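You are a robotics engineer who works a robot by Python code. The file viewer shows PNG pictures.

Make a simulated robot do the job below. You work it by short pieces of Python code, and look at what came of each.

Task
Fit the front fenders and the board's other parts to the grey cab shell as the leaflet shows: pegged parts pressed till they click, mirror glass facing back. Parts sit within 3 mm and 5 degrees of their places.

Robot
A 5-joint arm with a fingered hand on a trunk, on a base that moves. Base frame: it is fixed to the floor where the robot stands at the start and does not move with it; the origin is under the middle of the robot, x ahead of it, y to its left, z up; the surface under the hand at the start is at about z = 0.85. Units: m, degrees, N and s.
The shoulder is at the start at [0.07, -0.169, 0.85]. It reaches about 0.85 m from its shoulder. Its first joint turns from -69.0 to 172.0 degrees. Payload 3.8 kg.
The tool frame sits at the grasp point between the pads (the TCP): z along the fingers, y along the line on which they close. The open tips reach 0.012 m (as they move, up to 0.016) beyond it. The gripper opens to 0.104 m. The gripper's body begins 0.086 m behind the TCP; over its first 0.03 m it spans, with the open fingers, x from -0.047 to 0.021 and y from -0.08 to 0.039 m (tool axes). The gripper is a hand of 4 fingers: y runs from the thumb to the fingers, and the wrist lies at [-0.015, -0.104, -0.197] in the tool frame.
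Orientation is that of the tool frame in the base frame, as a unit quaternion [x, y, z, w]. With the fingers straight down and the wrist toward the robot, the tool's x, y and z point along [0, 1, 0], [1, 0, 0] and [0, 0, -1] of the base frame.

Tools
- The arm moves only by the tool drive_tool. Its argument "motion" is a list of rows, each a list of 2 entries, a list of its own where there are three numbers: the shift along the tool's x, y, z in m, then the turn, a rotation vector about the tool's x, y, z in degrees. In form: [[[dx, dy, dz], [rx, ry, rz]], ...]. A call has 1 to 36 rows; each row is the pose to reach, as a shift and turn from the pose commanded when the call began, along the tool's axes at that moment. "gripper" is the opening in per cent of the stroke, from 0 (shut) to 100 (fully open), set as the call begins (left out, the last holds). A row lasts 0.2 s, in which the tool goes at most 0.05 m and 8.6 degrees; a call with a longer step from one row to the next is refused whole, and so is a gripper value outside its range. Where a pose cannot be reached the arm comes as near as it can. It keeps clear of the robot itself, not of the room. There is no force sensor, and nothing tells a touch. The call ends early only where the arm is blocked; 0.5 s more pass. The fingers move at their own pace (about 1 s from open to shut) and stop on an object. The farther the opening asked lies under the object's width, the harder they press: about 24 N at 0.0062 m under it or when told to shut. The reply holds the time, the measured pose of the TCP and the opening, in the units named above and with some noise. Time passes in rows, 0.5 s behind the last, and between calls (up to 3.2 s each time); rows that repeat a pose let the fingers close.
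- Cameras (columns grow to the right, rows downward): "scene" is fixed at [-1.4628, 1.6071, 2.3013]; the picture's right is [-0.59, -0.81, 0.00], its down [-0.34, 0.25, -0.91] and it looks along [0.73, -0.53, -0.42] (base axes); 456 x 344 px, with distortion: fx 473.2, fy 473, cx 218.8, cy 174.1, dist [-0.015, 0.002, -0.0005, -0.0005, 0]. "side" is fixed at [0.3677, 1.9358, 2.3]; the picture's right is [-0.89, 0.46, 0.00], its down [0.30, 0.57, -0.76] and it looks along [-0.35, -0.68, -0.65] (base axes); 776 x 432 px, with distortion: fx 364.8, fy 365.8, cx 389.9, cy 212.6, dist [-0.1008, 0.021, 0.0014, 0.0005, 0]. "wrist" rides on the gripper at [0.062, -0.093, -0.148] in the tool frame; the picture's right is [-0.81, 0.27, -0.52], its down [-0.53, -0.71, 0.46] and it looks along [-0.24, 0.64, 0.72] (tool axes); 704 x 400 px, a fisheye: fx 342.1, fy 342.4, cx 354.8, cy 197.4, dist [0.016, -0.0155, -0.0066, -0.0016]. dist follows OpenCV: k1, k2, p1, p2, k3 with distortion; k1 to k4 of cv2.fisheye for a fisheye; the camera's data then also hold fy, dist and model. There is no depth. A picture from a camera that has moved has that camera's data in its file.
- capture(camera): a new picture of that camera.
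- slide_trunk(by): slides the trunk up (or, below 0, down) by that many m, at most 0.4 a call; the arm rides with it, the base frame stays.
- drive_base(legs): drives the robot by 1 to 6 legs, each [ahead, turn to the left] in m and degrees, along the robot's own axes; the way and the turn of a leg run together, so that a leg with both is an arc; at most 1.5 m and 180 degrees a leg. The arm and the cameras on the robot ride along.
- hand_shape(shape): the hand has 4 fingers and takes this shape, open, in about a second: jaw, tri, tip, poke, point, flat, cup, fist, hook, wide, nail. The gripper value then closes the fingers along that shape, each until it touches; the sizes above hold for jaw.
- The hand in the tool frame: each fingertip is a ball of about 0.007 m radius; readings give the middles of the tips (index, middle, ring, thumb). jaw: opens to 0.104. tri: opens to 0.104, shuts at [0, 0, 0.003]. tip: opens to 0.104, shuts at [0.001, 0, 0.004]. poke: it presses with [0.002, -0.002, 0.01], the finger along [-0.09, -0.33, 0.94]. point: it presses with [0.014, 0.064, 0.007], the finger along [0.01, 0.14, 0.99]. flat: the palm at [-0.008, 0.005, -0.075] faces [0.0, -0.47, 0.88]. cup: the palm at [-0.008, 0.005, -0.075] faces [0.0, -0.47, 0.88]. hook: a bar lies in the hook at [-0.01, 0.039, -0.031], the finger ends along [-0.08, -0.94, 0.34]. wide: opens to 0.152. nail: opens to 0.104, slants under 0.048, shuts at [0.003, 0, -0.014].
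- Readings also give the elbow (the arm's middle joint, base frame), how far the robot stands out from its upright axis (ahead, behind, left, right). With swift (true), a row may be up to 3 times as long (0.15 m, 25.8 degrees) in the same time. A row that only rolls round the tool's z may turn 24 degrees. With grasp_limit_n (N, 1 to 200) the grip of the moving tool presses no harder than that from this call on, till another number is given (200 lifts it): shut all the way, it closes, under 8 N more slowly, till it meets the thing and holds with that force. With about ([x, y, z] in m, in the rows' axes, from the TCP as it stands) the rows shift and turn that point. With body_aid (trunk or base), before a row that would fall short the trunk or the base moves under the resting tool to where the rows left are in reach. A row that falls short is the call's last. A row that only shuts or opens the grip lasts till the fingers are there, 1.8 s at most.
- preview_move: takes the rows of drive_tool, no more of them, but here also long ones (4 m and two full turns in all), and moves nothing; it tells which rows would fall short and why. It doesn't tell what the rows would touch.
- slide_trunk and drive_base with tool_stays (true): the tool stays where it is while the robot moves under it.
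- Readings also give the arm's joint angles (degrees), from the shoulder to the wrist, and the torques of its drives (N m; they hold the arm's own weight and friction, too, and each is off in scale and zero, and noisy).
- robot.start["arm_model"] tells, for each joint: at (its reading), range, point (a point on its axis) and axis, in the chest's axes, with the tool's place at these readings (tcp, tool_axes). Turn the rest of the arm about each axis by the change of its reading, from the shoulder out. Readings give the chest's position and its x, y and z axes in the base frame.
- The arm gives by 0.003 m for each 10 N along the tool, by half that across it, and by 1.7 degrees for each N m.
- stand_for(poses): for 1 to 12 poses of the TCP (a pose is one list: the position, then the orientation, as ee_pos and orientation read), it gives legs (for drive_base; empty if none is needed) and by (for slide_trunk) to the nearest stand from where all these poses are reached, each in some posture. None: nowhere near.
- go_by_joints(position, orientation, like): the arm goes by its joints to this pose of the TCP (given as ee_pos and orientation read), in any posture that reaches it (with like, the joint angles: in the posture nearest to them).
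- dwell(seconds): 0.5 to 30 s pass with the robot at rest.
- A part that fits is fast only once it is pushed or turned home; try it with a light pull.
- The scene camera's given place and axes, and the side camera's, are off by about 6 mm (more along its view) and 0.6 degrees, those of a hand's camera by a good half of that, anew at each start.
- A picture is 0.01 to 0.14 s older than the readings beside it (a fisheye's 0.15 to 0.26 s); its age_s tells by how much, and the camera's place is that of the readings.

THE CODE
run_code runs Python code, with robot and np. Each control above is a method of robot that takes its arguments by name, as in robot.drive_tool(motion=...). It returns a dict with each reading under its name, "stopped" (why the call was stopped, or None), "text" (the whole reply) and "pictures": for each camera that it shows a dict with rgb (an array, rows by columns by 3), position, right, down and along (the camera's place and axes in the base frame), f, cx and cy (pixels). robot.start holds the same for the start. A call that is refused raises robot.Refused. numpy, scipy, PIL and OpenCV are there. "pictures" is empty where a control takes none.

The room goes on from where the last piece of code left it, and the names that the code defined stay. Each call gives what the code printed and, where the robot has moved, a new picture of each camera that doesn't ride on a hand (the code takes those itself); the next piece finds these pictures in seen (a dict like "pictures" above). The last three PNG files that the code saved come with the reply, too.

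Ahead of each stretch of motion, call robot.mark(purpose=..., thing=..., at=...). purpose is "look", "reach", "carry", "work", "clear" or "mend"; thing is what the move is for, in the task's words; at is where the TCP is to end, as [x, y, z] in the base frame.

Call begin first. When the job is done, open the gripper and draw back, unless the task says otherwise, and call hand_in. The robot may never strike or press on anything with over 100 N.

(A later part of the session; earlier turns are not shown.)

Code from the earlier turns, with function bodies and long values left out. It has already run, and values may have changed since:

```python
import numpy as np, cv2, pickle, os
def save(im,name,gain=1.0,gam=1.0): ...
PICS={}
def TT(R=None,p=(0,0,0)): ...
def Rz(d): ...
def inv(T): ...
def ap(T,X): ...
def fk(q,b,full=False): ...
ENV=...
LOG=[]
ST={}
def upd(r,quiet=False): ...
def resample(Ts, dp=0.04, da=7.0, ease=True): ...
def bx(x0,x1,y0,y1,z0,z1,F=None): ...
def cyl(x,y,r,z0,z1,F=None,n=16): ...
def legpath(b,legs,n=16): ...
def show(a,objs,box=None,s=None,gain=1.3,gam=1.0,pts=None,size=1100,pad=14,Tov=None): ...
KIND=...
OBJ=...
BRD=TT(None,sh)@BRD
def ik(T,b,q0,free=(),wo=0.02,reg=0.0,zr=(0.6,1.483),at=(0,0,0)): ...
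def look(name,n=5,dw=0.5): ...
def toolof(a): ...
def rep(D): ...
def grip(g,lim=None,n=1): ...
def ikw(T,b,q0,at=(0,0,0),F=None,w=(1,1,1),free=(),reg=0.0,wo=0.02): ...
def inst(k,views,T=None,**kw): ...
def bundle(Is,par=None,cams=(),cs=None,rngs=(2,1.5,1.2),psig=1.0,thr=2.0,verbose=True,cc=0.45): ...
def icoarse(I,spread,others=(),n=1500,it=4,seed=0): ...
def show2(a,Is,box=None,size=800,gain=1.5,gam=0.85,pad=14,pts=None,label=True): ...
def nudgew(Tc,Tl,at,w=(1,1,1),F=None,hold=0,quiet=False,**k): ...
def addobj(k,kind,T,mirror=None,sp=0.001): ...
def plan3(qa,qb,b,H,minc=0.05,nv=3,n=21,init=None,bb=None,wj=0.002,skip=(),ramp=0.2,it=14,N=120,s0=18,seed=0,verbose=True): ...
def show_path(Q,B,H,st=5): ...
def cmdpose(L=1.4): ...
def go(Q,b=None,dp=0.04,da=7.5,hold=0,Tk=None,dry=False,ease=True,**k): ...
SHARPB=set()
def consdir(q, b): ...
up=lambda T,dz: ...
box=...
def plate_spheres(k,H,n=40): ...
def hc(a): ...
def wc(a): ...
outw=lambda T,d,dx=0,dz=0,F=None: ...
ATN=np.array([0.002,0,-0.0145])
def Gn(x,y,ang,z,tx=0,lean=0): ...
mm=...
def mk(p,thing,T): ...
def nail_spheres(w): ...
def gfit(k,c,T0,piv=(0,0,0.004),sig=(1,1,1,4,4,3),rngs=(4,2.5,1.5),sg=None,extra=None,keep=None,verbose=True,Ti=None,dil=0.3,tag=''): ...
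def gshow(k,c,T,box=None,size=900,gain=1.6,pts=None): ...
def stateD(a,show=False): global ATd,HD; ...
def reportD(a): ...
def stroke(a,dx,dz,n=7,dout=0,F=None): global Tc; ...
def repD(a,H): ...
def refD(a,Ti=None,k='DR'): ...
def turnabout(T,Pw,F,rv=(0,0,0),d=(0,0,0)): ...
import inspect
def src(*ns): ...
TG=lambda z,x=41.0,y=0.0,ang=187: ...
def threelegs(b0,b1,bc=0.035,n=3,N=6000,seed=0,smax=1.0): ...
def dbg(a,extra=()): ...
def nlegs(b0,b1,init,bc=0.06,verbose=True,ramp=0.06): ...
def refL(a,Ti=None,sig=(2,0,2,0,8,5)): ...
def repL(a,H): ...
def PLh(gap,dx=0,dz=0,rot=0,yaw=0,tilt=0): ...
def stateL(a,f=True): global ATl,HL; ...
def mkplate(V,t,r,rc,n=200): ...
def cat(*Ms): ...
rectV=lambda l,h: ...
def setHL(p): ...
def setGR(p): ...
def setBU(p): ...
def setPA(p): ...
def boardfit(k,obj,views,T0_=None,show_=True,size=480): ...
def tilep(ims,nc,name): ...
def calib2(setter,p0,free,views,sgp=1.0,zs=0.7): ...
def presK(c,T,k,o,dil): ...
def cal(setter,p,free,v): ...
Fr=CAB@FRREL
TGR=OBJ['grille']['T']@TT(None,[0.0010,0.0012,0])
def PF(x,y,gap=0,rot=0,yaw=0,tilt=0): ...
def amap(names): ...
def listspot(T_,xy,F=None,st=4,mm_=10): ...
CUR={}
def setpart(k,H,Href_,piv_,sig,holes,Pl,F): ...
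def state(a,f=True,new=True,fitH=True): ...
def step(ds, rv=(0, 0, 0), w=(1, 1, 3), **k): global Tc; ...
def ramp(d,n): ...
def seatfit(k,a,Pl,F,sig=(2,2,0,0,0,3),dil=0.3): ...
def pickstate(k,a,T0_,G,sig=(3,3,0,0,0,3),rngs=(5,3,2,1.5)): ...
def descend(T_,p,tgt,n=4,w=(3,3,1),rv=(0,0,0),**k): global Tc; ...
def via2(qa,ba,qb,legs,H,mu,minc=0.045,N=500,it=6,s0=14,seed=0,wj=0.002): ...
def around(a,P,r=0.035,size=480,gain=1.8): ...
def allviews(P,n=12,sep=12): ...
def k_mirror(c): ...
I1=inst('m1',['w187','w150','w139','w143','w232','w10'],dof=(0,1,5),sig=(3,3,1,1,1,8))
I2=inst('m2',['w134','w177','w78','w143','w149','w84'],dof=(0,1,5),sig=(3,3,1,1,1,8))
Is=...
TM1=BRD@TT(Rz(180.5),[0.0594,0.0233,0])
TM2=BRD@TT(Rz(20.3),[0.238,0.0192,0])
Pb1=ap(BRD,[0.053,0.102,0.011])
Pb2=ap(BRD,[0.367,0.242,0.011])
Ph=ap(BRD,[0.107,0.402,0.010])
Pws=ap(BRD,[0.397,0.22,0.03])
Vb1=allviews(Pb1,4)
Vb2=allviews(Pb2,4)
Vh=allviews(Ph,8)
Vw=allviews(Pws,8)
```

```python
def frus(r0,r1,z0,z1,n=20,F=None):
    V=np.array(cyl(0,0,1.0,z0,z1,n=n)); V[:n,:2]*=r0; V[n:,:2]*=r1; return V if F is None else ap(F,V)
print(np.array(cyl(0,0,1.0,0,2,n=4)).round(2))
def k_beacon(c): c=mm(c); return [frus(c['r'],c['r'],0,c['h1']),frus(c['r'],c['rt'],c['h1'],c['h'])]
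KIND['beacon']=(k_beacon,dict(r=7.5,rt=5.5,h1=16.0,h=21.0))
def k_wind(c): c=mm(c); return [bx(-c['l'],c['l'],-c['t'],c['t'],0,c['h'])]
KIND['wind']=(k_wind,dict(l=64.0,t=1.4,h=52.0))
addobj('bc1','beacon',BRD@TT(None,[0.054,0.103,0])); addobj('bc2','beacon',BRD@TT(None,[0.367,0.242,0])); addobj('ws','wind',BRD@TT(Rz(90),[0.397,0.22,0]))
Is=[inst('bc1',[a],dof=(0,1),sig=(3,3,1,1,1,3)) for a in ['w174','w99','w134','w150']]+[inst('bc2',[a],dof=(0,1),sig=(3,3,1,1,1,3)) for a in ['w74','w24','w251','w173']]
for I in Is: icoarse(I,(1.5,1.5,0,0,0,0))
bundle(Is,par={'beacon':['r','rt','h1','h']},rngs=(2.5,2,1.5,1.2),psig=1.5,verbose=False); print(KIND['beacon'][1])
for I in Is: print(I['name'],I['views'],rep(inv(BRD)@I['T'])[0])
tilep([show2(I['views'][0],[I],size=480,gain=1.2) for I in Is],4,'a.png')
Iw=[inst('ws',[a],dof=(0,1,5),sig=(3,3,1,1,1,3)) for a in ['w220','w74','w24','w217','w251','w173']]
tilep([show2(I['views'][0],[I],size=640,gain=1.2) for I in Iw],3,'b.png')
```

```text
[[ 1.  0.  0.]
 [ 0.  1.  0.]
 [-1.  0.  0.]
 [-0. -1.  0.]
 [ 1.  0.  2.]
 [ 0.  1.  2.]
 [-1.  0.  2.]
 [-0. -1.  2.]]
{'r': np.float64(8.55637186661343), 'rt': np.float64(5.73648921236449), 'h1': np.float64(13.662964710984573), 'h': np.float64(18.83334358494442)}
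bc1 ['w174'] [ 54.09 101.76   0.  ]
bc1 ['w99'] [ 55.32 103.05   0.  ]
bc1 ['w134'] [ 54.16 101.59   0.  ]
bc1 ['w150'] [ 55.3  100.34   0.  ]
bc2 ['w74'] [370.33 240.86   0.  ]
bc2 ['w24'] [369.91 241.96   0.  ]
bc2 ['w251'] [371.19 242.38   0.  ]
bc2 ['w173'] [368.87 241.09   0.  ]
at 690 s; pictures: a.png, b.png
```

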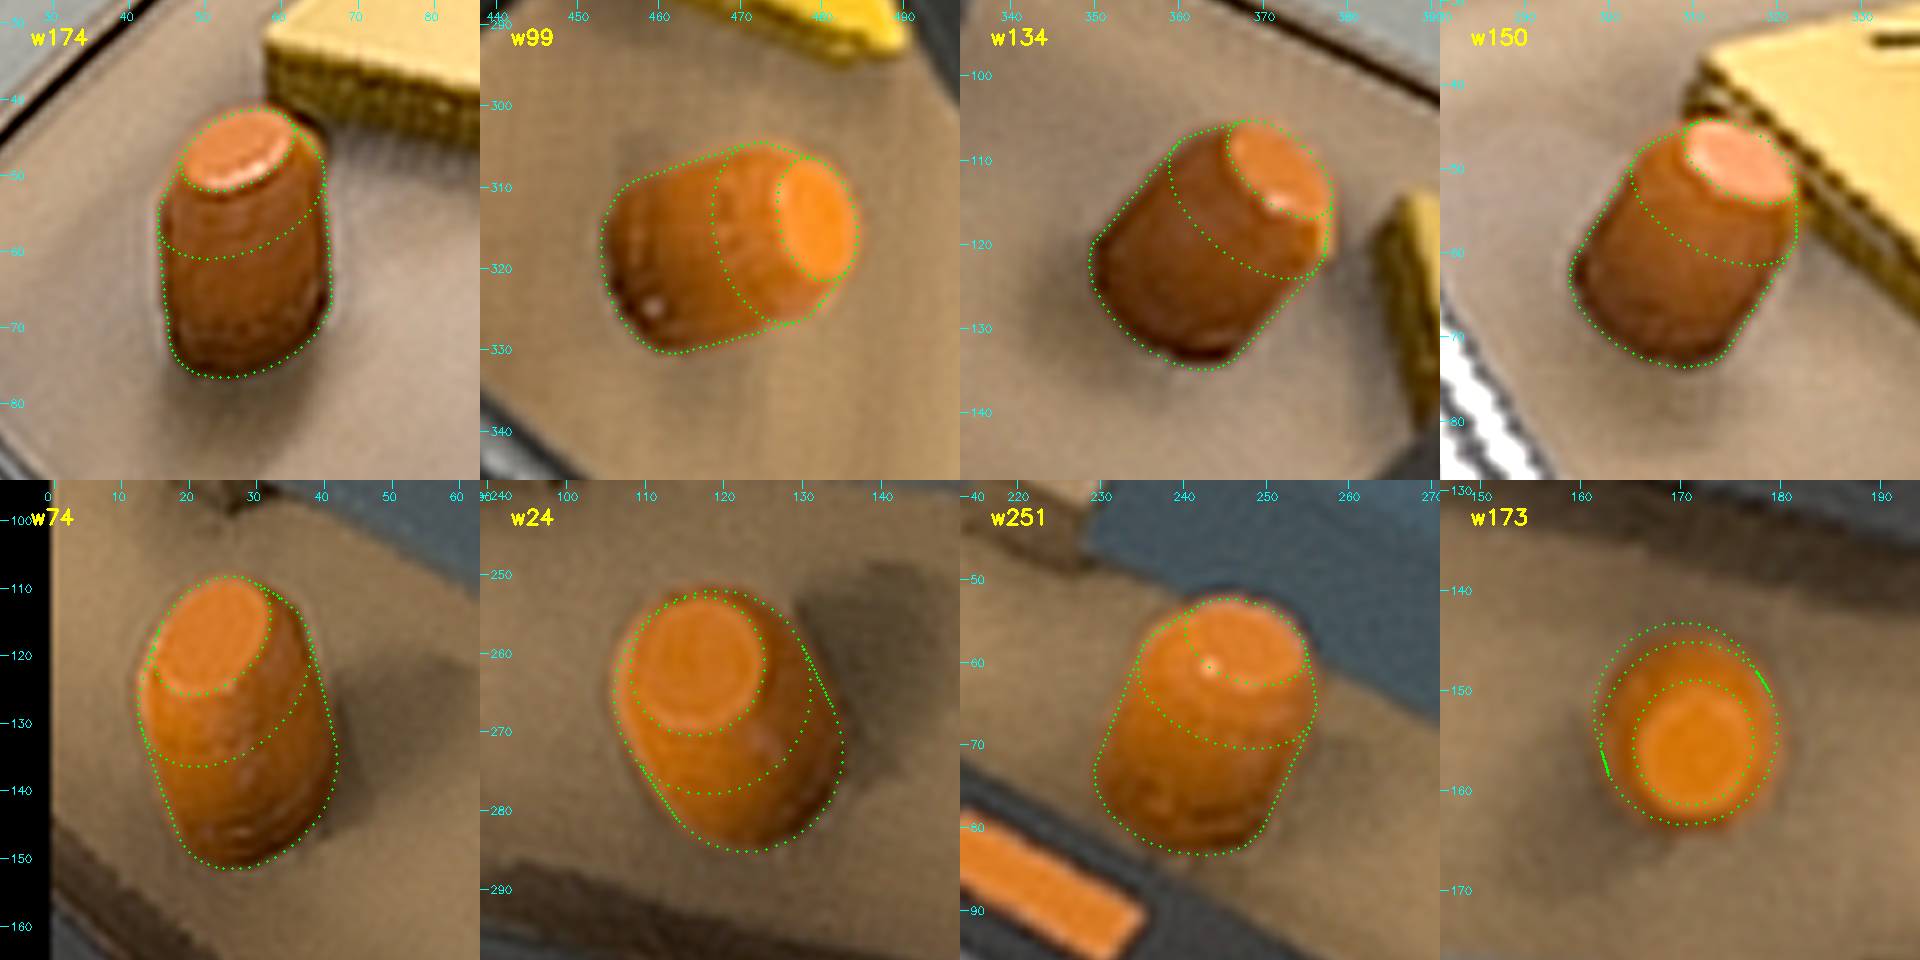

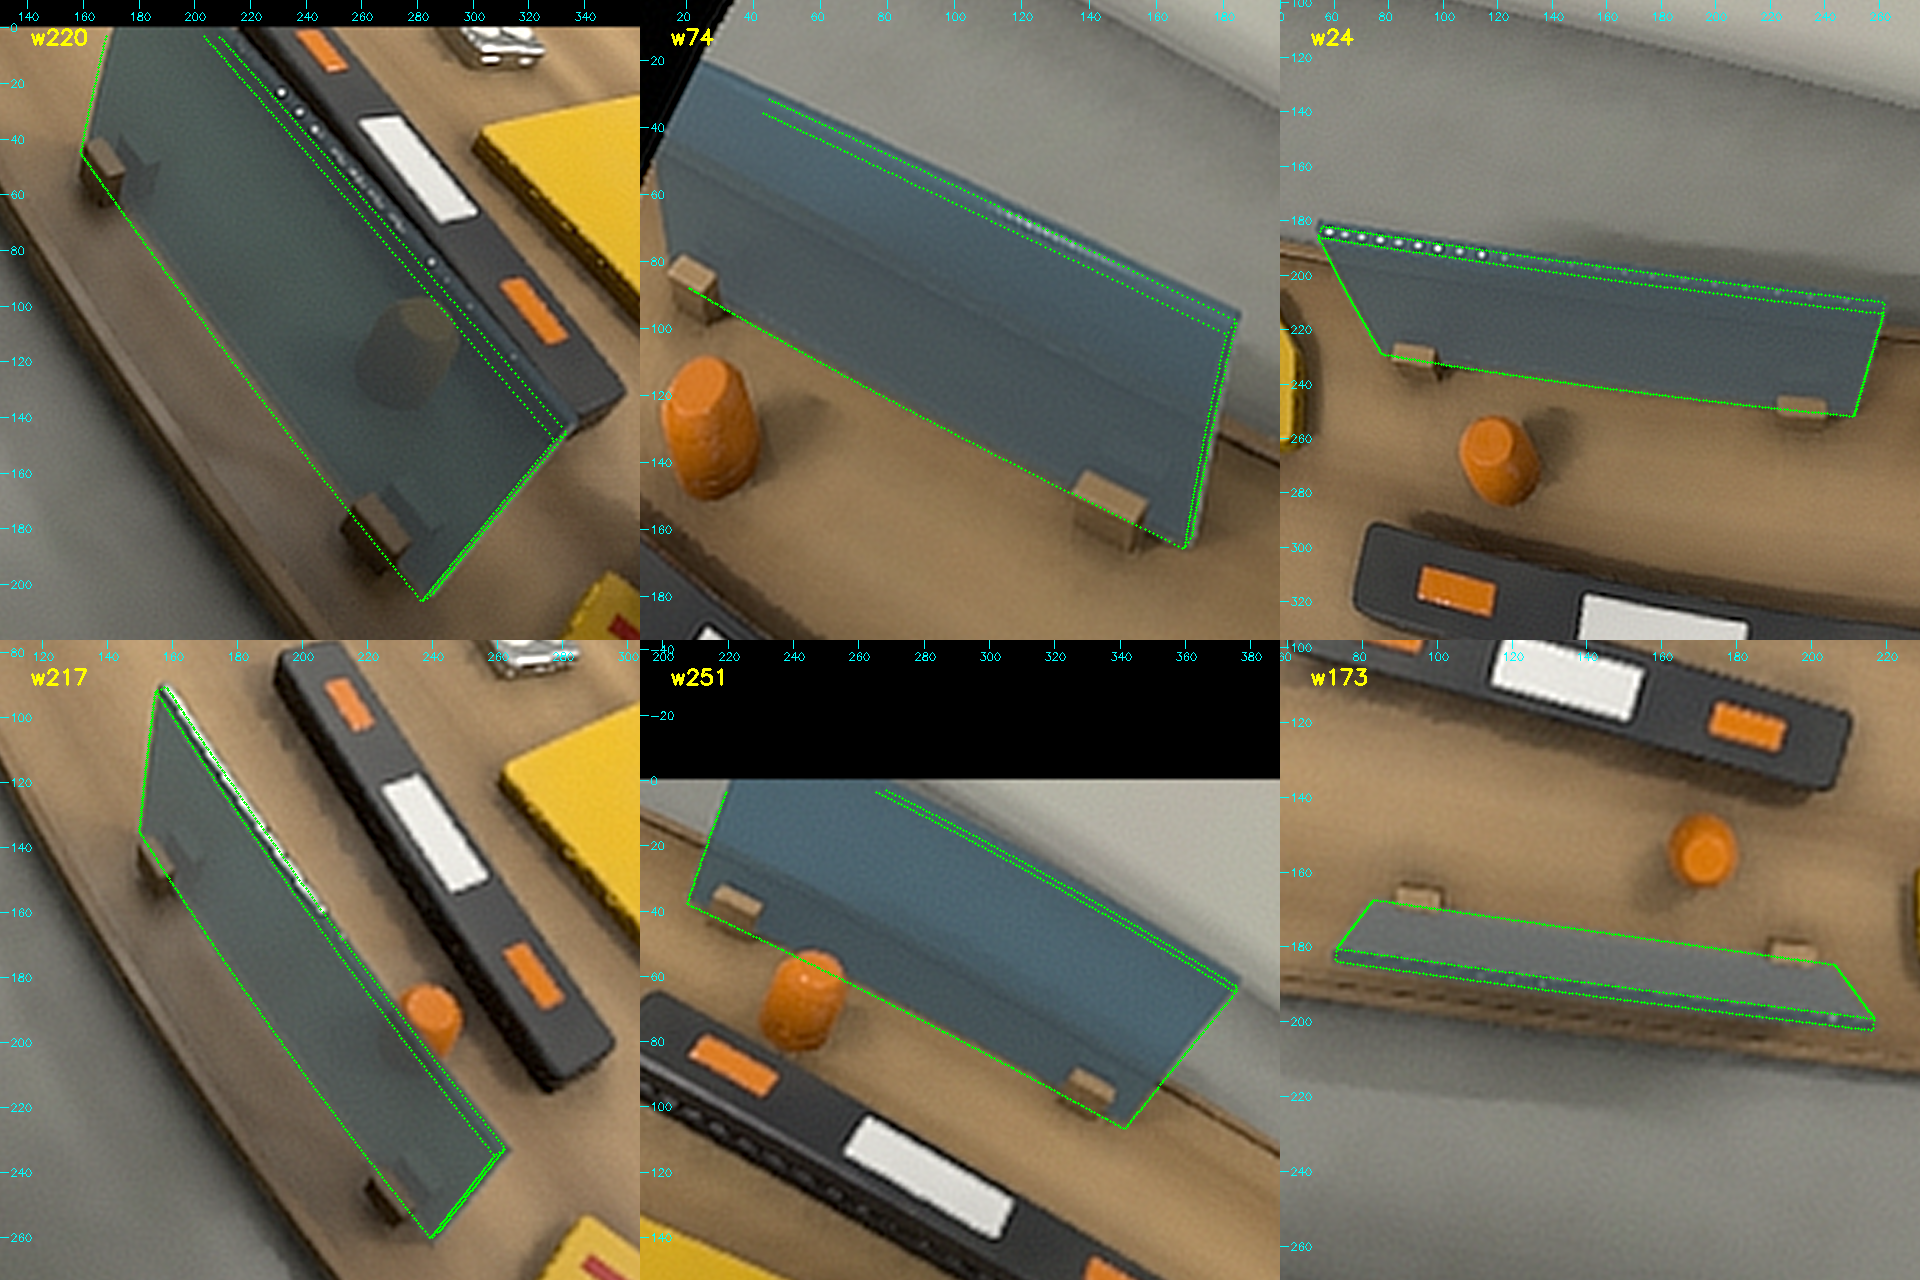

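```python
KIND['wind'][1].update(h=54.5)
for I in Iw: icoarse(I,(1.0,1.0,0,0,0,0.5))
bundle(Iw,par={'wind':['l','t','h']},rngs=(2.5,2,1.5,1.2),psig=1.5,verbose=False); print(KIND['wind'][1])
for I in Iw: print(I['views'],rep(inv(BRD)@I['T']))
def setobj(k,T):
    OBJ[k]['T']=T.copy()
    for p in PICS.values():
        if p.get('scene') and k in p['scene']: p['scene'][k]=T.copy()
TB1=BRD@TT(None,[0.0547,0.1022,0]); TB2=BRD@TT(None,[0.370,0.2415,0]); setobj('bc1',TB1); setobj('bc2',TB2)
print(rep(inv(BRD)@TGR))
def dist_m(P,T):
    X=ap(inv(T),P[:,:3]); f=lambda c,h:np.linalg.norm(np.maximum(np.abs(X-np.array(c)/1000)-np.array(h)/1000,0),axis=1)
    return (np.minimum(f((0,0,3.75),(11.5,6.3,3.75)),f((0,0,27.5),(8.8,3.4,14)))-P[:,3]).min()*1000
def dist_b(P,T):
    X=ap(inv(T),P[:,:3])*1000; rr=np.hypot(X[:,0],X[:,1]); prof=np.array([(8.56,z) for z in np.linspace(0,13.7,8)]+[(7.2,16.3),(5.7,18.8),(3,18.8),(0,18.8)])
    return (np.linalg.norm(np.c_[rr,X[:,2]][:,None]-prof[None],axis=2).min(1)-P[:,3]*1000).min()
def sweep(T,S,zs=(0,5,10,15,20,30,40)): return np.concatenate([np.c_[ap(up(T,z),S[:,:3]),S[:,3]] for z in zs])
So=nail_spheres(0.034); Sc=nail_spheres(0.023)
for side in (180,0):
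    print('thumb',('+y','-y')[side==0])
    for sk in (-20,-15,-10,-5,0,5):
        print(' skew %3d'%sk,' '.join('%3d:%4.1f/%4.1f'%(x,*[min(fn(sweep(TGR@Gn(x,0,side+sk,8.3),S),Tm) for S in (So,Sc)) for fn,Tm in ((dist_m,TM1),(dist_b,TB1))]) for x in (-22,-18,-14,-10,-6,-2,2,6)))
```

```text
{'l': np.float64(64.1185293493713), 't': np.float64(1.329831529476744), 'h': np.float64(54.53248449316767)}
['w220'] (array([395.53, 219.19,   0.  ]), array([ 0.  ,  0.  , 89.95]))
['w74'] (array([396.8 , 219.14,   0.  ]), array([ 0.  ,  0.  , 89.72]))
['w24'] (array([396.83, 219.66,   0.  ]), array([ 0.  ,  0.  , 89.84]))
['w217'] (array([397.25, 221.14,   0.  ]), array([ 0.  ,  0.  , 89.91]))
['w251'] (array([398.3 , 220.55,   0.  ]), array([ 0.  ,  0.  , 89.92]))
['w173'] (array([396.83, 219.81,   0.  ]), array([ 0.  ,  0.  , 89.67]))
(array([46.72, 59.58, -0.22]), array([  0.  ,   0.  , -14.19]))
thumb +y
 skew -20 -22:27.5/-8.4 -18:23.8/-8.5 -14:20.2/-8.5 -10:16.7/-7.4  -6:13.2/-4.3  -2: 9.2/-1.2   2: 5.2/ 2.3   6: 1.2/ 5.8
 skew -15 -22:25.7/-7.7 -18:22.0/-8.6 -14:18.4/-8.7 -10:14.5/-8.7  -6:10.5/-7.5  -2: 6.5/-4.1   2: 2.5/-1.0   6:-1.5/ 2.6
 skew -10 -22:23.8/-4.3 -18:19.8/-7.8 -14:15.8/-8.6 -10:11.8/-8.3  -6: 7.8/-8.7  -2: 3.8/-7.3   2:-0.2/-3.9   6:-4.2/-0.7
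 skew  -5 -22:21.1/-0.9 -18:17.1/-4.3 -14:13.1/-7.8 -10: 9.1/-8.7  -6: 5.1/-8.4  -2: 1.1/-8.7   2:-2.8/-7.1   6:-6.8/-3.6
 skew   0 -22:18.5/ 2.5 -18:14.5/-1.1 -14:10.5/-4.4 -10: 6.5/-7.8  -6: 2.5/-8.5  -2:-1.5/-8.5   2:-5.5/-8.7   6:-9.2/-6.7
 skew   5 -22:15.7/ 5.8 -18:11.7/ 2.1 -14: 7.7/-1.5 -10: 3.7/-4.8  -6:-0.3/-8.0  -2:-4.3/-8.6   2:-8.1/-8.3   6:-10.0/-8.6
thumb -y
 skew -20 -22: 8.1/-5.3 -18: 7.5/-6.4 -14: 6.7/-6.2 -10: 5.8/-5.5  -6: 4.9/-3.0  -2: 4.1/ 0.1   2: 3.2/ 3.6   6: 2.6/ 7.2
 skew -15 -22: 9.6/-3.6 -18: 9.0/-6.1 -14: 8.2/-5.3 -10: 7.3/-5.5  -6: 6.4/-5.6  -2: 5.5/-2.9   2: 4.2/ 0.4   6: 0.3/ 4.0
 skew -10 -22:11.5/-1.0 -18:10.8/-4.0 -14: 9.8/-6.4 -10: 8.9/-5.4  -6: 8.0/-5.4  -2: 5.3/-5.5   2: 1.4/-2.6   6:-2.4/ 0.8
 skew  -5 -22:13.6/ 1.9 -18:12.6/-1.6 -14:11.6/-4.5 -10:10.2/-5.8  -6: 6.3/-5.8  -2: 2.4/-5.4   2:-1.4/-5.2   6:-5.2/-2.3
 skew   0 -22:15.5/ 4.2 -18:14.5/ 1.3 -14:11.2/-2.2 -10: 7.2/-5.1  -6: 3.3/-5.3  -2:-0.5/-5.9   2:-4.3/-5.6   6:-8.0/-4.8
 skew   5 -22:16.1/ 4.2 -18:12.1/ 3.0 -14: 8.2/ 0.8 -10: 4.2/-2.6  -6: 0.4/-5.5  -2:-3.4/-5.4   2:-7.2/-5.7   6:-10.4/-6.1
at 690 s; pictures: none, as the robot has not moved
```

```python
TWS=BRD@TT(Rz(89.85),[0.3969,0.2199,0]); setobj('ws',TWS)
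ENV['p_m1']=box([0,0,0.021],[0.0115,0.0063,0.021],F=TM1); ENV['p_m2']=box([0,0,0.021],[0.0115,0.0063,0.021],F=TM2)
ENV['p_bc1']=box([0,0,0.0095],[0.008,0.008,0.0095],F=TB1); ENV['p_bc2']=box([0,0,0.0095],[0.008,0.008,0.0095],F=TB2); ENV['wind']=box([0,0,0.0275],[0.0645,0.003,0.0275],F=TWS)
GG=Gn(-21,0,183.5,8.3); print([min(fn(sweep(TGR@GG,S),Tm) for S in (So,Sc)).round(1) for fn,Tm in ((dist_m,TM1),(dist_b,TB1))])
b0=ST['b'].copy(); qa=ST['q'].copy()
q1,b1,d,a=ik(TGR@GG,np.r_[b0[:2],31,1.385],[3,34,74,-94,114],free=[2],at=ATN)[:4]; print(q1.round(1),b1.round(3),d,a)
bU=np.r_[b0[:3],b1[3]+0.065]; legs=[[0,round(b1[2]-b0[2],1)]]; Hn=nail_spheres(0.04)
Bz=np.c_[np.tile(b0[:3],(5,1)),np.linspace(b0[3],bU[3],5)]; show_path(np.tile(qa,(5,1)),Bz,Hn,st=1)
qv=via2(qa,bU,q1,legs,Hn,[5,28,90,-30,112],minc=0.045)
Qa=np.linspace(qa,qv,13); show_path(Qa,np.tile(bU,(13,1)),Hn,st=4)
B_=legpath(bU,legs); show_path(np.tile(qv,(len(B_),1)),B_,Hn,st=3)
Qb=np.linspace(qv,q1,13); show_path(Qb,np.tile(B_[-1],(13,1)),Hn,st=3)
```

```text
[np.float64(15.5), np.float64(3.9)]
[ -1.1  34.   83.7 -97.9 111.7] [ 0.151  0.271 29.74   1.385] 3.4599971870380267e-12 1.1058137657107669e-13
[[ 18.     23.     62.      8.    111.      0.632  -0.34    0.958   0.031]
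 [ 18.     23.     62.      8.    111.      0.632  -0.34    0.997   0.036]
 [ 18.     23.     62.      8.    111.      0.632  -0.34    1.037   0.037]
 [ 18.     23.     62.      8.    111.      0.632  -0.34    1.077   0.04 ]
 [ 18.     23.     62.      8.    111.      0.632  -0.34    1.116   0.048]]
len 0.16 {'bench': 0.0583, 'c_floor': 0.0402, 'c_front': 0.0363, 'c_sideR': 0.0402, 'c_fpR': 0.0402, 'c_brkR': 0.039, 'dash': 0.0557, 'a_F1a': 0.0409, 'a_doorR': 0.0479, 'a_hl2': 0.0313} self 0.087 margin 46
via cost 1.55 [  1.  28. 108. -47. 111.] short 0.000 [ 0.557 -0.257  1.123] [0.817 0.29  1.123]
[[ 18.     23.     62.      8.    111.      0.632  -0.34    1.116   0.048]
 [ 12.     25.     78.    -10.    111.      0.618  -0.323   1.116   0.059]
 [  7.     26.     93.    -29.    111.      0.593  -0.295   1.118   0.084]
 [  1.     28.    108.    -47.    111.      0.557  -0.257   1.123   0.112]]
len 0.11 {'c_fpR': 0.0477} self 0.087 margin 36
[[  1.     28.    108.    -47.    111.      0.557  -0.257   1.123   0.112]
 [  1.     28.    108.    -47.    111.      0.649  -0.172   1.123   0.032]
 [  1.     28.    108.    -47.    111.      0.723  -0.07    1.123   0.082]
 [  1.     28.    108.    -47.    111.      0.777   0.043   1.123   0.172]
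 [  1.     28.    108.    -47.    111.      0.809   0.165   1.123   0.2  ]
 [  1.     28.    108.    -47.    111.      0.817   0.29    1.123   0.2  ]]
len 0.63 {'c_fpL': 0.0267, 'c_brkL': 0.0522} self 0.100 margin 36
[[  1.     28.    108.    -47.    111.      0.817   0.29    1.123   0.2  ]
 [  0.     29.    102.    -60.    111.      0.813   0.226   1.043   0.155]
 [ -0.     31.     96.    -73.    111.      0.788   0.153   0.979   0.116]
 [ -1.     32.     90.    -85.    112.      0.746   0.079   0.935   0.066]
 [ -1.     34.     84.    -98.    112.      0.691   0.011   0.915   0.034]]
len 0.39 {'p_grille': 0.0584, 'p_bc1': 0.0492, 'p_m1': 0.0341} self 0.100 margin 17
at 690 s; pictures: none, as the robot has not moved
```

```python
exec(inspect.getsource(via2).replace('min(len(B),7)','min(len(B),16)').replace('def via2','def via3'))
qv=via3(qa,bU,q1,legs,Hn,[-5,28,110,-50,112],minc=0.05,N=300)
Qa=np.linspace(qa,qv,13); show_path(Qa,np.tile(bU,(13,1)),Hn,st=4)
B_=legpath(bU,legs,n=40); show_path(np.tile(qv,(len(B_),1)),B_,Hn,st=8)
Qb=np.linspace(qv,q1,13); show_path(Qb,np.tile(B_[-1],(13,1)),Hn,st=3)
```

```text
via cost 1.44 [ -1.  25. 106. -98. 111.] short 0.000 [ 0.396 -0.231  0.977] [0.701 0.176 0.977]
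[[ 18.     23.     62.      8.    111.      0.632  -0.34    1.116   0.048]
 [ 12.     24.     77.    -27.    111.      0.593  -0.332   1.044   0.072]
 [  5.     24.     92.    -63.    111.      0.51   -0.294   0.991   0.134]
 [ -1.     25.    106.    -98.    111.      0.396  -0.231   0.977   0.18 ]]
len 0.32 {'c_fpR': 0.0467} self 0.087 margin 17
[[ -1.     25.    106.    -98.    111.      0.396  -0.231   0.977   0.18 ]
 [ -1.     25.    106.    -98.    111.      0.488  -0.174   0.977   0.135]
 [ -1.     25.    106.    -98.    111.      0.568  -0.101   0.977   0.098]
 [ -1.     25.    106.    -98.    111.      0.631  -0.013   0.977   0.104]
 [ -1.     25.    106.    -98.    111.      0.677   0.085   0.977   0.103]]
len 0.53 {} self 0.093 margin 17
[[ -1.     25.    106.    -98.    111.      0.701   0.176   0.977   0.112]
 [ -1.     27.    101.    -98.    112.      0.702   0.138   0.956   0.092]
 [ -1.     29.     95.    -98.    112.      0.7     0.097   0.938   0.066]
 [ -1.     32.     89.    -98.    112.      0.697   0.055   0.925   0.051]
 [ -1.     34.     84.    -98.    112.      0.691   0.011   0.915   0.034]]
len 0.18 {'p_grille': 0.0584, 'p_bc1': 0.0492, 'p_m1': 0.0341} self 0.093 margin 17
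at 690 s; pictures: none, as the robot has not moved
```

```python
mk('reach','grille',TGR@GG)
upd(robot.slide_trunk(by=round(bU[3]-ST['b'][3],4)),True); Tc=cmdpose(); ST['bb']=ST['b'].copy()
Tc=go(Qa,ST['b'].copy(),Tk=Tc,gripper=32)
upd(robot.drive_base(legs=legs)); bH=ST['b'].copy(); Tc=cmdpose(); ST['bb']=bH.copy()
q1,b1,d,a=ik(TGR@GG,np.r_[bH[:3],1.385],q1,free=[3],at=ATN)[:4]; print(q1.round(1),b1.round(3),d,a)
if bH[3]-b1[3]>0.05:
    Tc=go(np.linspace(ST['q'],q1,13),bH,Tk=Tc); look('w263'); base_=LOG[-2:]
    TGRn,p,r=pickstate('GR','w263',TGR,GG)
    tilep([gshow('GR',wc('w263'),TGRn,size=600),cv2.resize(PICS['w263']['rgb'],None,fx=1.4,fy=1.4).astype(np.uint8)],2,'a.png')
```

```text
rows 12 t 694.9 None q [ -0.9  25.1 106.5 -98.3 111.2] w 0.0341 tq [7.06 6.36 7.12 0.27 0.01] err [-0.69  1.34 -0.81] []
t 697.8 stop None tcp [0.7005, 0.1703, 0.9765] q [ -0.8  25.1 106.5 -98.3 111.1] b [ 0.1518  0.2712 29.1103  1.4494] w 0.0341 tq [6.09 6.38 7.61 0.41 0.06]
[ -0.9  34.2  85.7 -99.7 111. ] [ 0.152  0.271 29.11   1.375] 1.8496683785813156e-12 1.0547578079585883e-13
rows 6 t 699.5 None q [  -0.9   34.4   85.8 -100.   110.9] w 0.0341 tq [ 5.8  10.77  6.72 -0.09  0.  ] err [-0.41  1.45 -0.39] []
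 gfit w263 n 158 243 med 0.15 0.10 d [ 0.79 -1.08 -0.3 ] dil [0.11 0.02] sd [0.07 0.03 0.09]
w263 pinch at [-21.07  -2.12  83.05] deg [-0.23  0.14  0.34] tips [0.0024, 0.0242, -0.0147] [0.001, -0.0253, -0.0138] w 0.0341 F [0. 0. 0.]
at 700 s; pictures: scene, side, a.png
```

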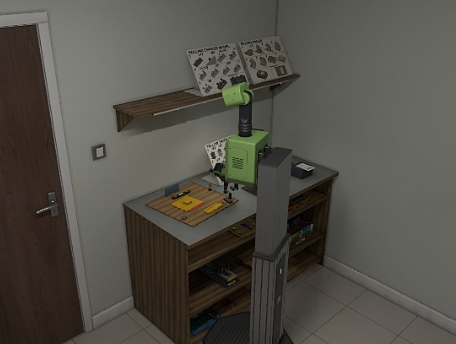

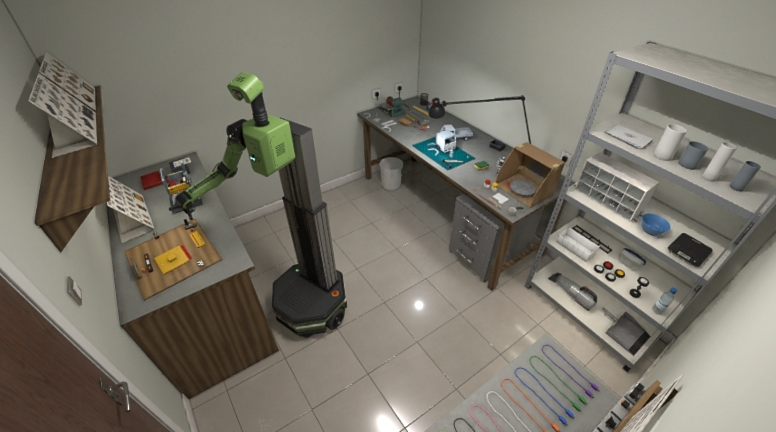

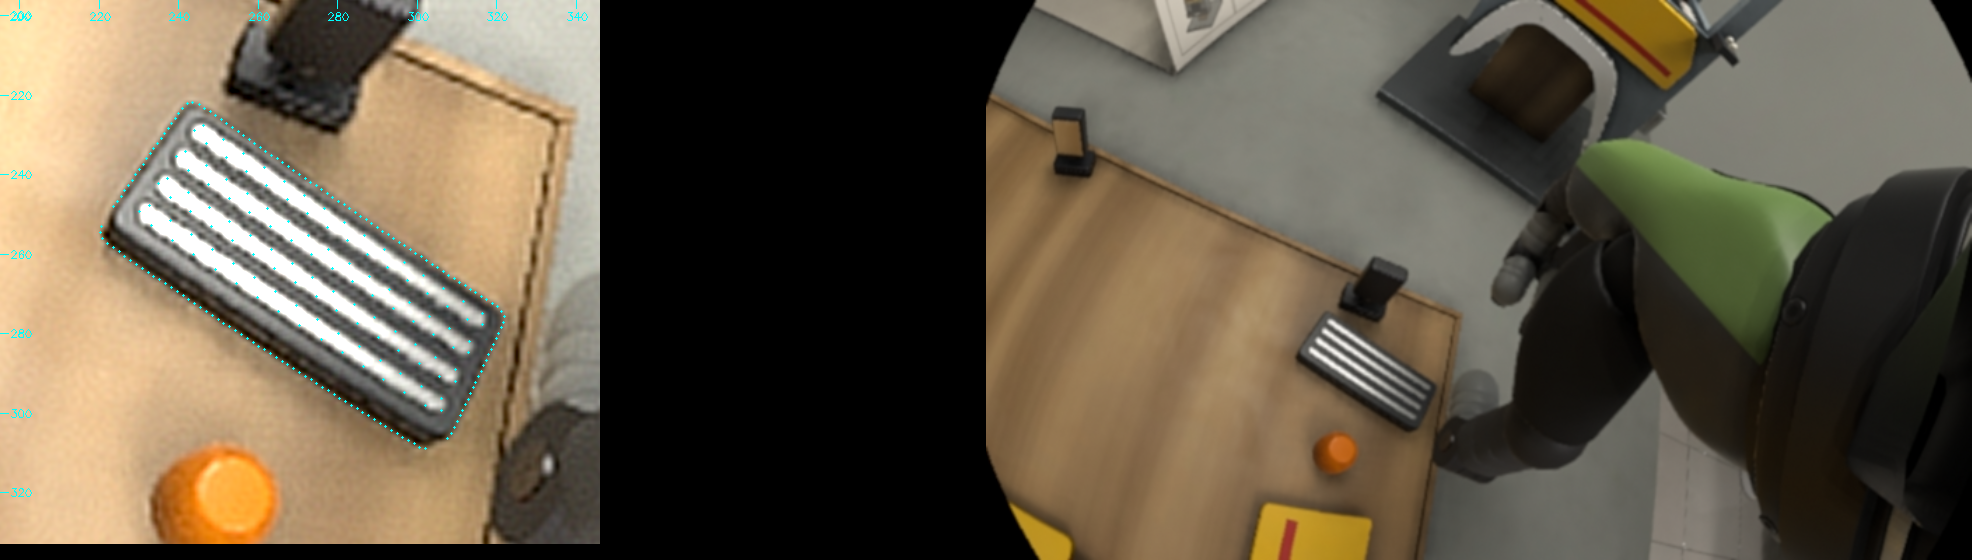

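```python
I=inst('bc1',['w263'],dof=(0,1),sig=(3,3,1,1,1,3)); icoarse(I,(1.5,1.5,0,0,0,0)); bundle([I],verbose=False); print(rep(inv(TGRn)@I['T'])[0],rep(inv(TGR)@TB1)[0], dist_b(sweep(TGRn@GG,So),I['T']))
Tc=nudgew(Tc,[TT(None,TGRn[:3,:3]@np.array([-0.0002,0.0016,0]))@Tc],ATN,quiet=True)
upd(robot.slide_trunk(by=-0.066),True); look('w264'); Tc=cmdpose(); ST['bb']=ST['b'].copy(); base_=LOG[-2:]
TGRn,p,r=pickstate('GR','w264',TGRn,GG)
tilep([gshow('GR',wc('w264'),TGRn,size=700),cv2.resize(PICS['w264']['rgb'],None,fx=1.4,fy=1.4).astype(np.uint8)],2,'a.png')
```

```text
[-4.1  44.24  0.22] [-2.72 43.27  0.22] 2.79461329803952
 gfit w264 n 120 230 med 0.13 0.16 d [ 0.78  0.25 -0.12] dil [0.19 0.05] sd [0.09 0.03 0.09]
w264 pinch at [-19.89   0.12  17.78] deg [-0.19  0.04  0.42] tips [0.0024, 0.0242, -0.0147] [0.001, -0.0253, -0.0138] w 0.0341 F [0. 0. 0.]
at 703 s; pictures: scene, side, a.png
```

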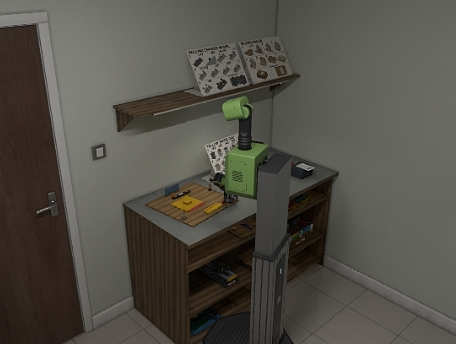

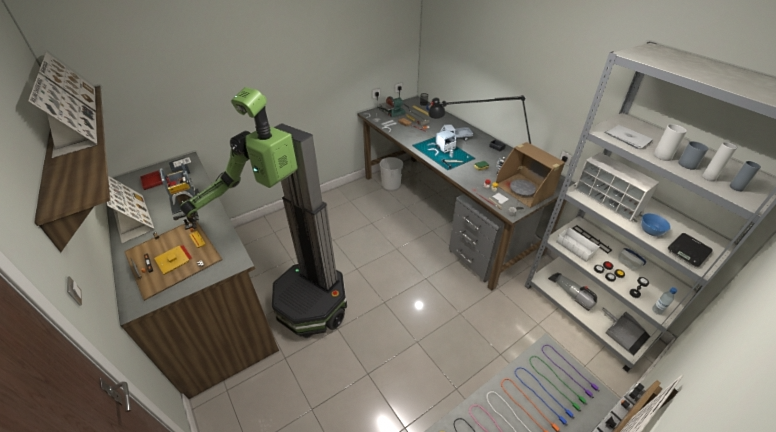

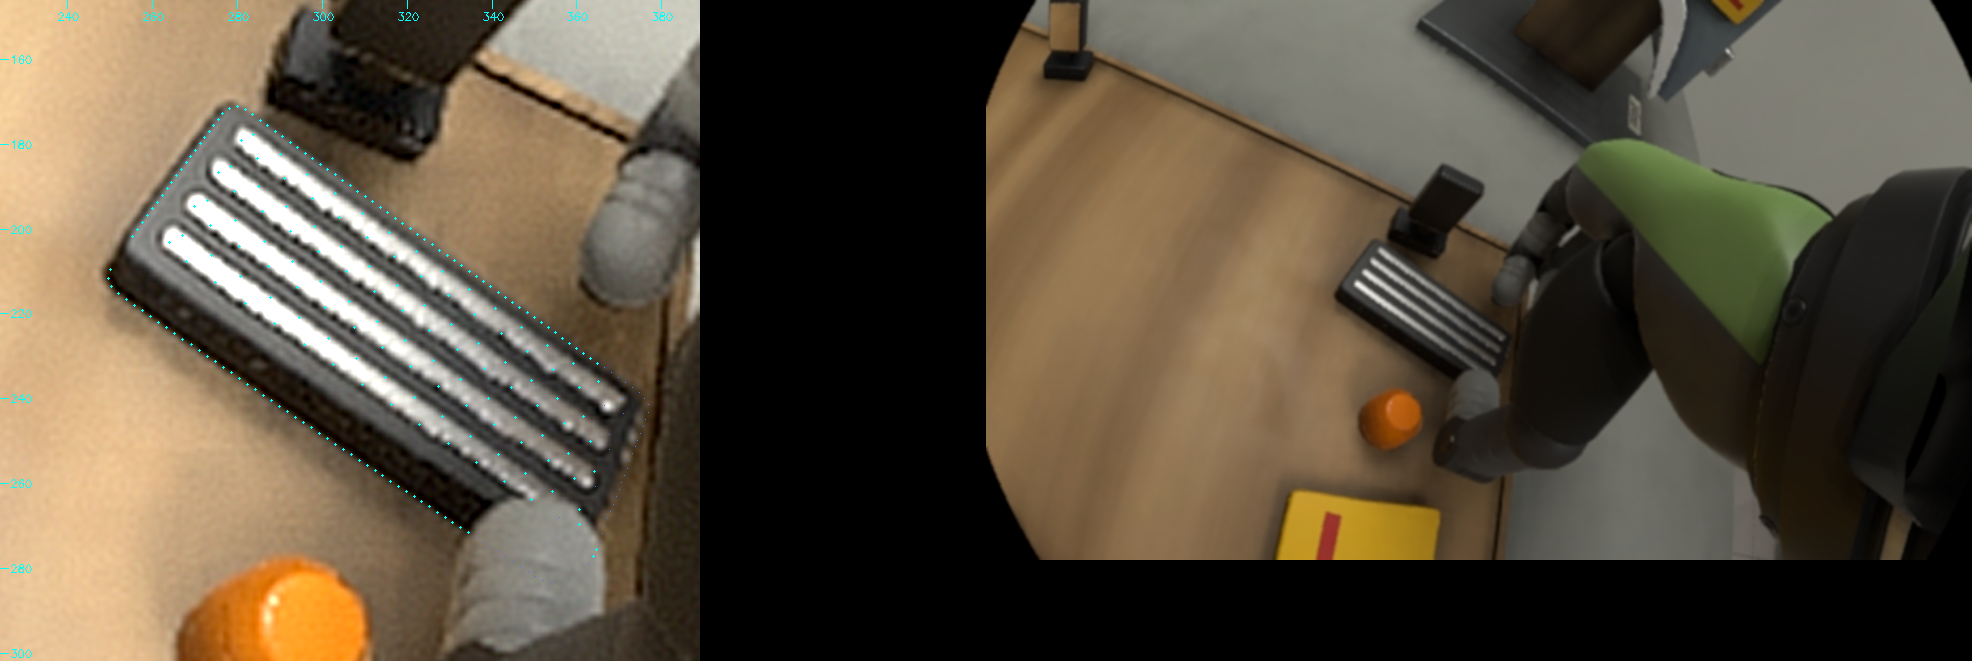

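```python
descend(TGRn,p,(-21.3,0.1,7.6),n=2); look('w265'); TGRn,p,r=pickstate('GR','w265',TGRn,GG,rngs=(2,1.5))
if abs(p[1])<2 and p[2]<9.8:
    grip(0,20); look('w266'); TGRn,p,r=pickstate('GR','w266',TGRn,GG,rngs=(3,2.5,2,1.5)); HG0=inv(toolof('w266'))@TGRn; print(HG0.round(4)); save(gshow('GR',wc('w266'),TGRn,size=800),'a.png')
```

```text
end q [ -1.   33.6  84.2 -98.1 111.3] mm 0.00 deg [ 0.54  0.08 -0.23]
nudge t 704.0 None w 0.0343 tq [5.41 9.73 6.37 0.16 0.09] []
 gfit w265 n 97 204 med 0.12 0.14 d [-2.72 -0.1  -0.03] dil [0.28 0.04] sd [0.12 0.03 0.1 ]
w265 pinch at [-21.1    0.38   7.74] deg [0.4  0.09 0.02] tips [0.0024, 0.0242, -0.0147] [0.001, -0.0253, -0.0138] w 0.0333 F [ 0.4 -0.9  0.6]
grip t 705.8 w 0.0213 tips [0.004, 0.0184, -0.0146] [0.0027, -0.0204, -0.0155] None
 gfit w266 n 105 209 med 0.14 0.20 d [1.12 2.22 3.35] dil [0.14 0.06] sd [0.09 0.03 0.1 ]
w266 pinch at [-22.52  -0.3    7.84] deg [ 0.41  0.08 -3.35] tips [0.004, 0.0184, -0.0146] [0.0027, -0.0204, -0.0155] w 0.0213 F [ 0.5 -0.7  0.1]
[[ 1.      0.0026 -0.0011  0.0245]
 [ 0.0026 -1.     -0.0071 -0.0002]
 [-0.0011  0.0071 -1.     -0.0067]
 [ 0.      0.      0.      1.    ]]
at 706 s; pictures: scene, side, a.png
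```

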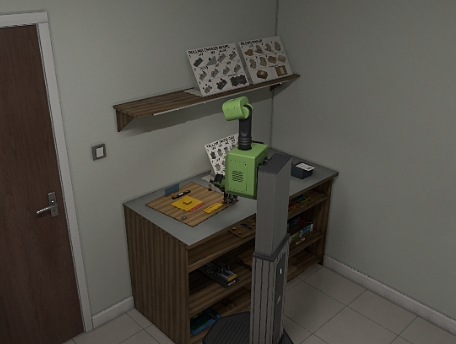

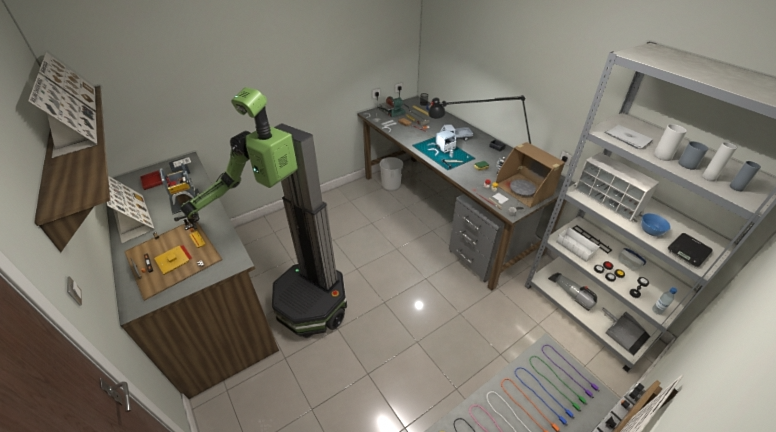

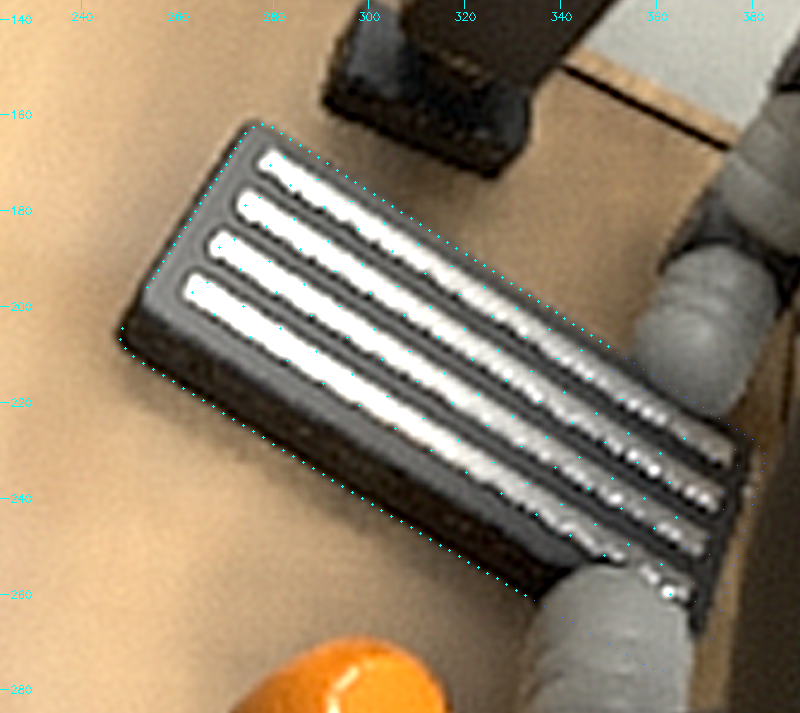

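```python
ENV.pop('p_grille',None)
Tpl=PF(0,-17.4,4)@inv(HG0); mk('carry','grille',Tpl)
upd(robot.slide_trunk(by=0.012),True); look('w267'); PVG=(-0.0215,0,0.006)
HG=gfit('GR',hc('w267'),HG0,piv=PVG,sig=(2,0,2,0,6,5),rngs=(3,2,1.5),tag='w267'); print(ST['r']['gripper_width'])
if ST['r']['gripper_width']>0.018:
    upd(robot.slide_trunk(by=0.058),True); look('w268'); Tc=cmdpose(); ST['bb']=ST['b'].copy()
    HG=gfit('GR',hc('w268'),HG0,piv=PVG,sig=(2,0,2,0,6,5),rngs=(3,2,1.5),tag='w268',Ti=HG); print(ST['r']['gripper_width'])
    save(gshow('GR',hc('w268'),HG,size=800),'a.png')
    b0=ST['b'].copy(); qa=ST['q'].copy()
    for z in (1.45,1.42,1.39,1.36):
        q2,b2,d,a=ik(Tpl,np.r_[b0[:2],15,z],[-30,53,55,20,-118],free=[2],at=ATN)[:4]; print(q2.round(1),b2.round(3),(Fr[:3,:3].T@consdir(q2,b2)[0]).round(2))
```

```text
gfit w267 n 79 203 med 0.26 0.20 d [-0.09  0.06  1.7  -1.  ] dil [0.33 0.05] sd [0.11 0.09 0.8  0.57]
0.0211
 gfit w268 n 104 205 med 0.19 0.19 d [ 0.39  0.16  1.05 -1.82] dil [0.01 0.02] sd [0.1  0.08 0.74 0.53]
0.0209
[ -29.2   54.1   54.5   21.7 -118.5] [ 0.151  0.272 18.199  1.45 ] [-0.48  0.74 -0.48]
[ -31.9   58.8   64.1   16.  -115.5] [ 0.151  0.272 14.768  1.42 ] [-0.57  0.69 -0.45]
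[ -33.9   63.7   71.8   11.6 -112.2] [ 0.151  0.272 11.686  1.39 ] [-0.62  0.66 -0.44]
[ -35.3   68.9   78.1    8.  -108.6] [0.151 0.272 8.778 1.36 ] [-0.64  0.64 -0.42]
at 709 s; pictures: scene, side, a.png
```

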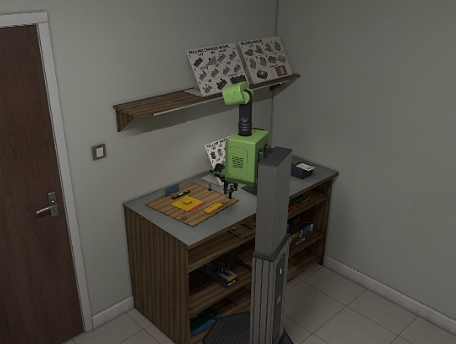

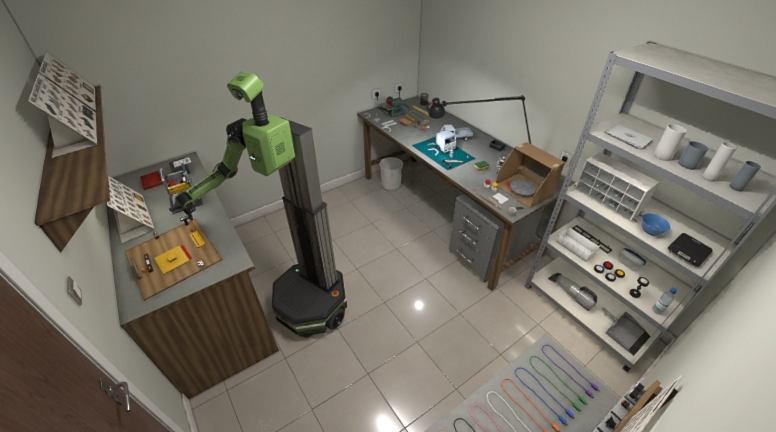

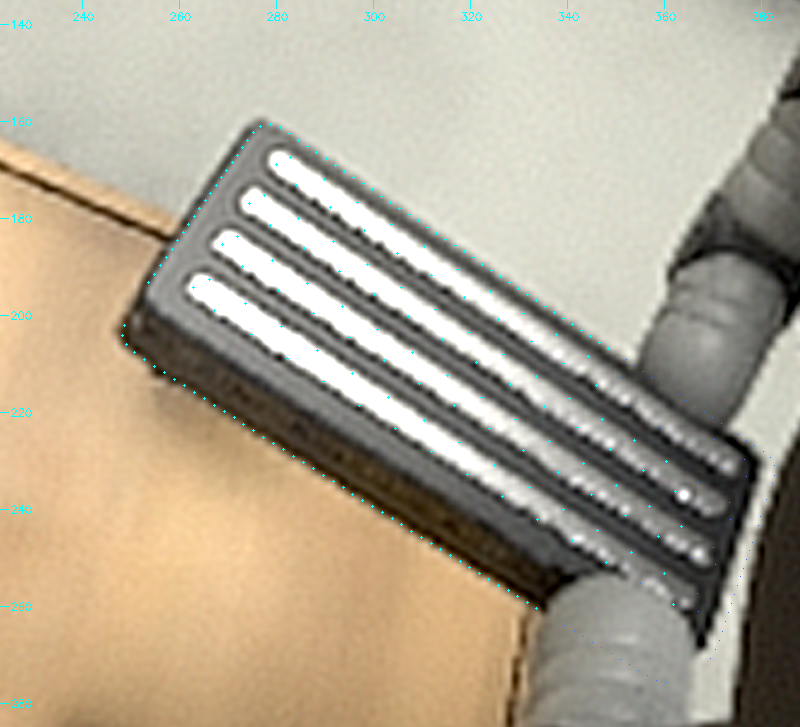

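```python
q2,b2,d,a=ik(Tpl,np.r_[b0[:2],17,b0[3]],[-30,53,55,20,-118],free=[2],at=ATN)[:4]; print(q2.round(1),b2.round(3))
HnG=np.r_[nail_spheres(0.024),plate_spheres('GR',HG,24)]
Tpre=outw(Tpl,28,0,0,F=Fr); qpre=ikw(Tpre,b2,q2,at=ATN,F=Fr,w=(1,1,3))[0]; print(qpre.round(1))
legs=[[0,round(b2[2]-b0[2],1)]]; B_=legpath(b0,legs); show_path(np.tile(qa,(len(B_),1)),B_,HnG,st=5)
Q=plan3(qa,qpre,b2,HnG,minc=0.045,nv=3,n=31); show_path(Q,np.tile(b2,(len(Q),1)),HnG,st=5)
go(Q,b2,Tk=fk(qa,b2),dry=True) if False else None
```

```text
[ -29.    53.8   53.7   22.2 -118.7] [ 0.151  0.272 18.461  1.452]
[ -34.6   55.8   54.6   26.4 -118.2]
[[ -1.     34.     84.    -98.    111.      0.689   0.011   0.92    0.029]
 [ -1.     34.     84.    -98.    111.      0.672  -0.022   0.92    0.027]
 [ -1.     34.     84.    -98.    111.      0.653  -0.053   0.92    0.034]
 [ -1.     34.     84.    -98.    111.      0.632  -0.083   0.92    0.061]]
len 0.11 {'p_bc1': 0.0539, 'p_m1': 0.0268} self 0.114 margin 17
plan cost 0.88 len 0.29 (direct 0.18) minclear 0.017 mid 0.050 margin 16 self 0.114
[[  -1.      34.      84.     -98.     111.       0.632   -0.083    0.92     0.061]
 [ -15.      40.     100.     -84.      81.       0.618   -0.08     0.939    0.071]
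 [ -28.      48.     108.     -72.      55.       0.588   -0.1      0.955    0.065]
 [ -38.      56.     109.     -60.      30.       0.568   -0.134    0.958    0.064]
 [ -45.      62.     103.     -44.       5.       0.565   -0.175    0.95     0.06 ]
 [ -49.      65.      93.     -25.     -22.       0.575   -0.217    0.939    0.051]
 [ -49.      65.      79.      -4.     -52.       0.589   -0.252    0.936    0.051]
 [ -44.      61.      66.      15.     -84.       0.605   -0.268    0.945    0.05 ]
 [ -35.      56.      55.      26.    -118.       0.632   -0.256    0.957    0.017]]
len 0.29 {'bench': 0.0497, 'c_floor': 0.0265, 'c_front': 0.0225, 'c_sideL': 0.0482, 'c_sideR': 0.0448, 'dash': 0.0427, 'p_m1': 0.0571, 'a_F1a': 0.0498, 'a_F2a': 0.0536, 'a_doorR': 0.0571, 'a_hl1': 0.0233, 'a_hl2': 0.0175} self 0.114 margin 16
at 709 s; pictures: none, as the robot has not moved
```

```python
upd(robot.drive_base(legs=legs)); b2=ST['b'].copy(); Tc=cmdpose(); ST['bb']=b2.copy()
print(ikw(Tpl,b2,q2,at=ATN,F=Fr,w=(1,1,3))[::3])
qpre=ikw(Tpre,b2,qpre,at=ATN,F=Fr,w=(1,1,3))[0]; Q=Q+np.linspace(0,1,len(Q))[:,None]*(qpre-Q[-1])
def go2(Q,b,**k):
    global Tc
    n=len(resample([fk(q,b) for q in Q],dp=0.04,da=7.8))
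    if n<=35: Tc=go(Q,b,Tk=Tc,da=7.8,**k)
    else:
        h=len(Q)//2; Tc=go(Q[:h+1],b,Tk=Tc,da=7.8,**k); Tc=go(Q[h:],b,Tk=Tc,da=7.8)
go2(Q,b2)
setpart('GR',HG,HG0,PVG,(2,0,2,0,6,5),[(-22,0,0),(22,0,0)],PF(0,-17.4),Fr); CUR['rngs']=(3,2.5,2,1.5); CUR['occ']=('hl1','hl2'); CUR['dil']=0.2
try: o,r=state('w269',f=False)
except Exception as e: print(e); CUR['occ']=(); o,r=state('w269',f=False)
tilep([show('w269',['cab','pegs'],size=950),gshow('GR',hc('w269'),CUR['H'],size=900,gain=3)],2,'a.png')
```

```text
t 710.7 stop None tcp [0.6318, -0.0829, 0.9186] q [ -0.6  33.6  84.1 -98.4 111.2] b [ 0.1515  0.2725 18.3425  1.4522] w 0.0209 tq [ 6.55  9.84  6.01 -0.11  0.05]
(array([ -28.8591,   53.6734,   53.6887,   22.174 , -118.8318]), array([ 0.0998, -0.125 ,  0.0086]))
rows 21 t 715.4 None q [-45.2  62.1 103.2 -44.    4.8] w 0.0209 tq [0.02 9.89 4.83 0.21 0.05] err [-0.55  1.2   0.4 ] []
rows 17 t 719.4 None q [ -34.6   55.7   55.    25.9 -118.1] w 0.0209 tq [-0.86 12.97  2.26  0.55  0.  ] err [-0.47  0.38  0.04] []
cam w269 coarse 0.75 [ 0.7  0.8  0.6 -0.2 -1.9 -2.9] [382, 147]
 gfit w269 n 88 212 med 0.21 0.20 d [ 1.58  0.27 -0.13 -1.25] dil [0.19 0.24] sd [0.09 0.08 0.65 0.46]
w269 holes [[2.36, -0.95, 30.84], [2.24, -2.13, 27.87]] deg [-2.68  3.91 -1.45] cmd-cam [-1.3  0.6  1.3] w 0.0209 F
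at 720 s; pictures: scene, side, a.png
```

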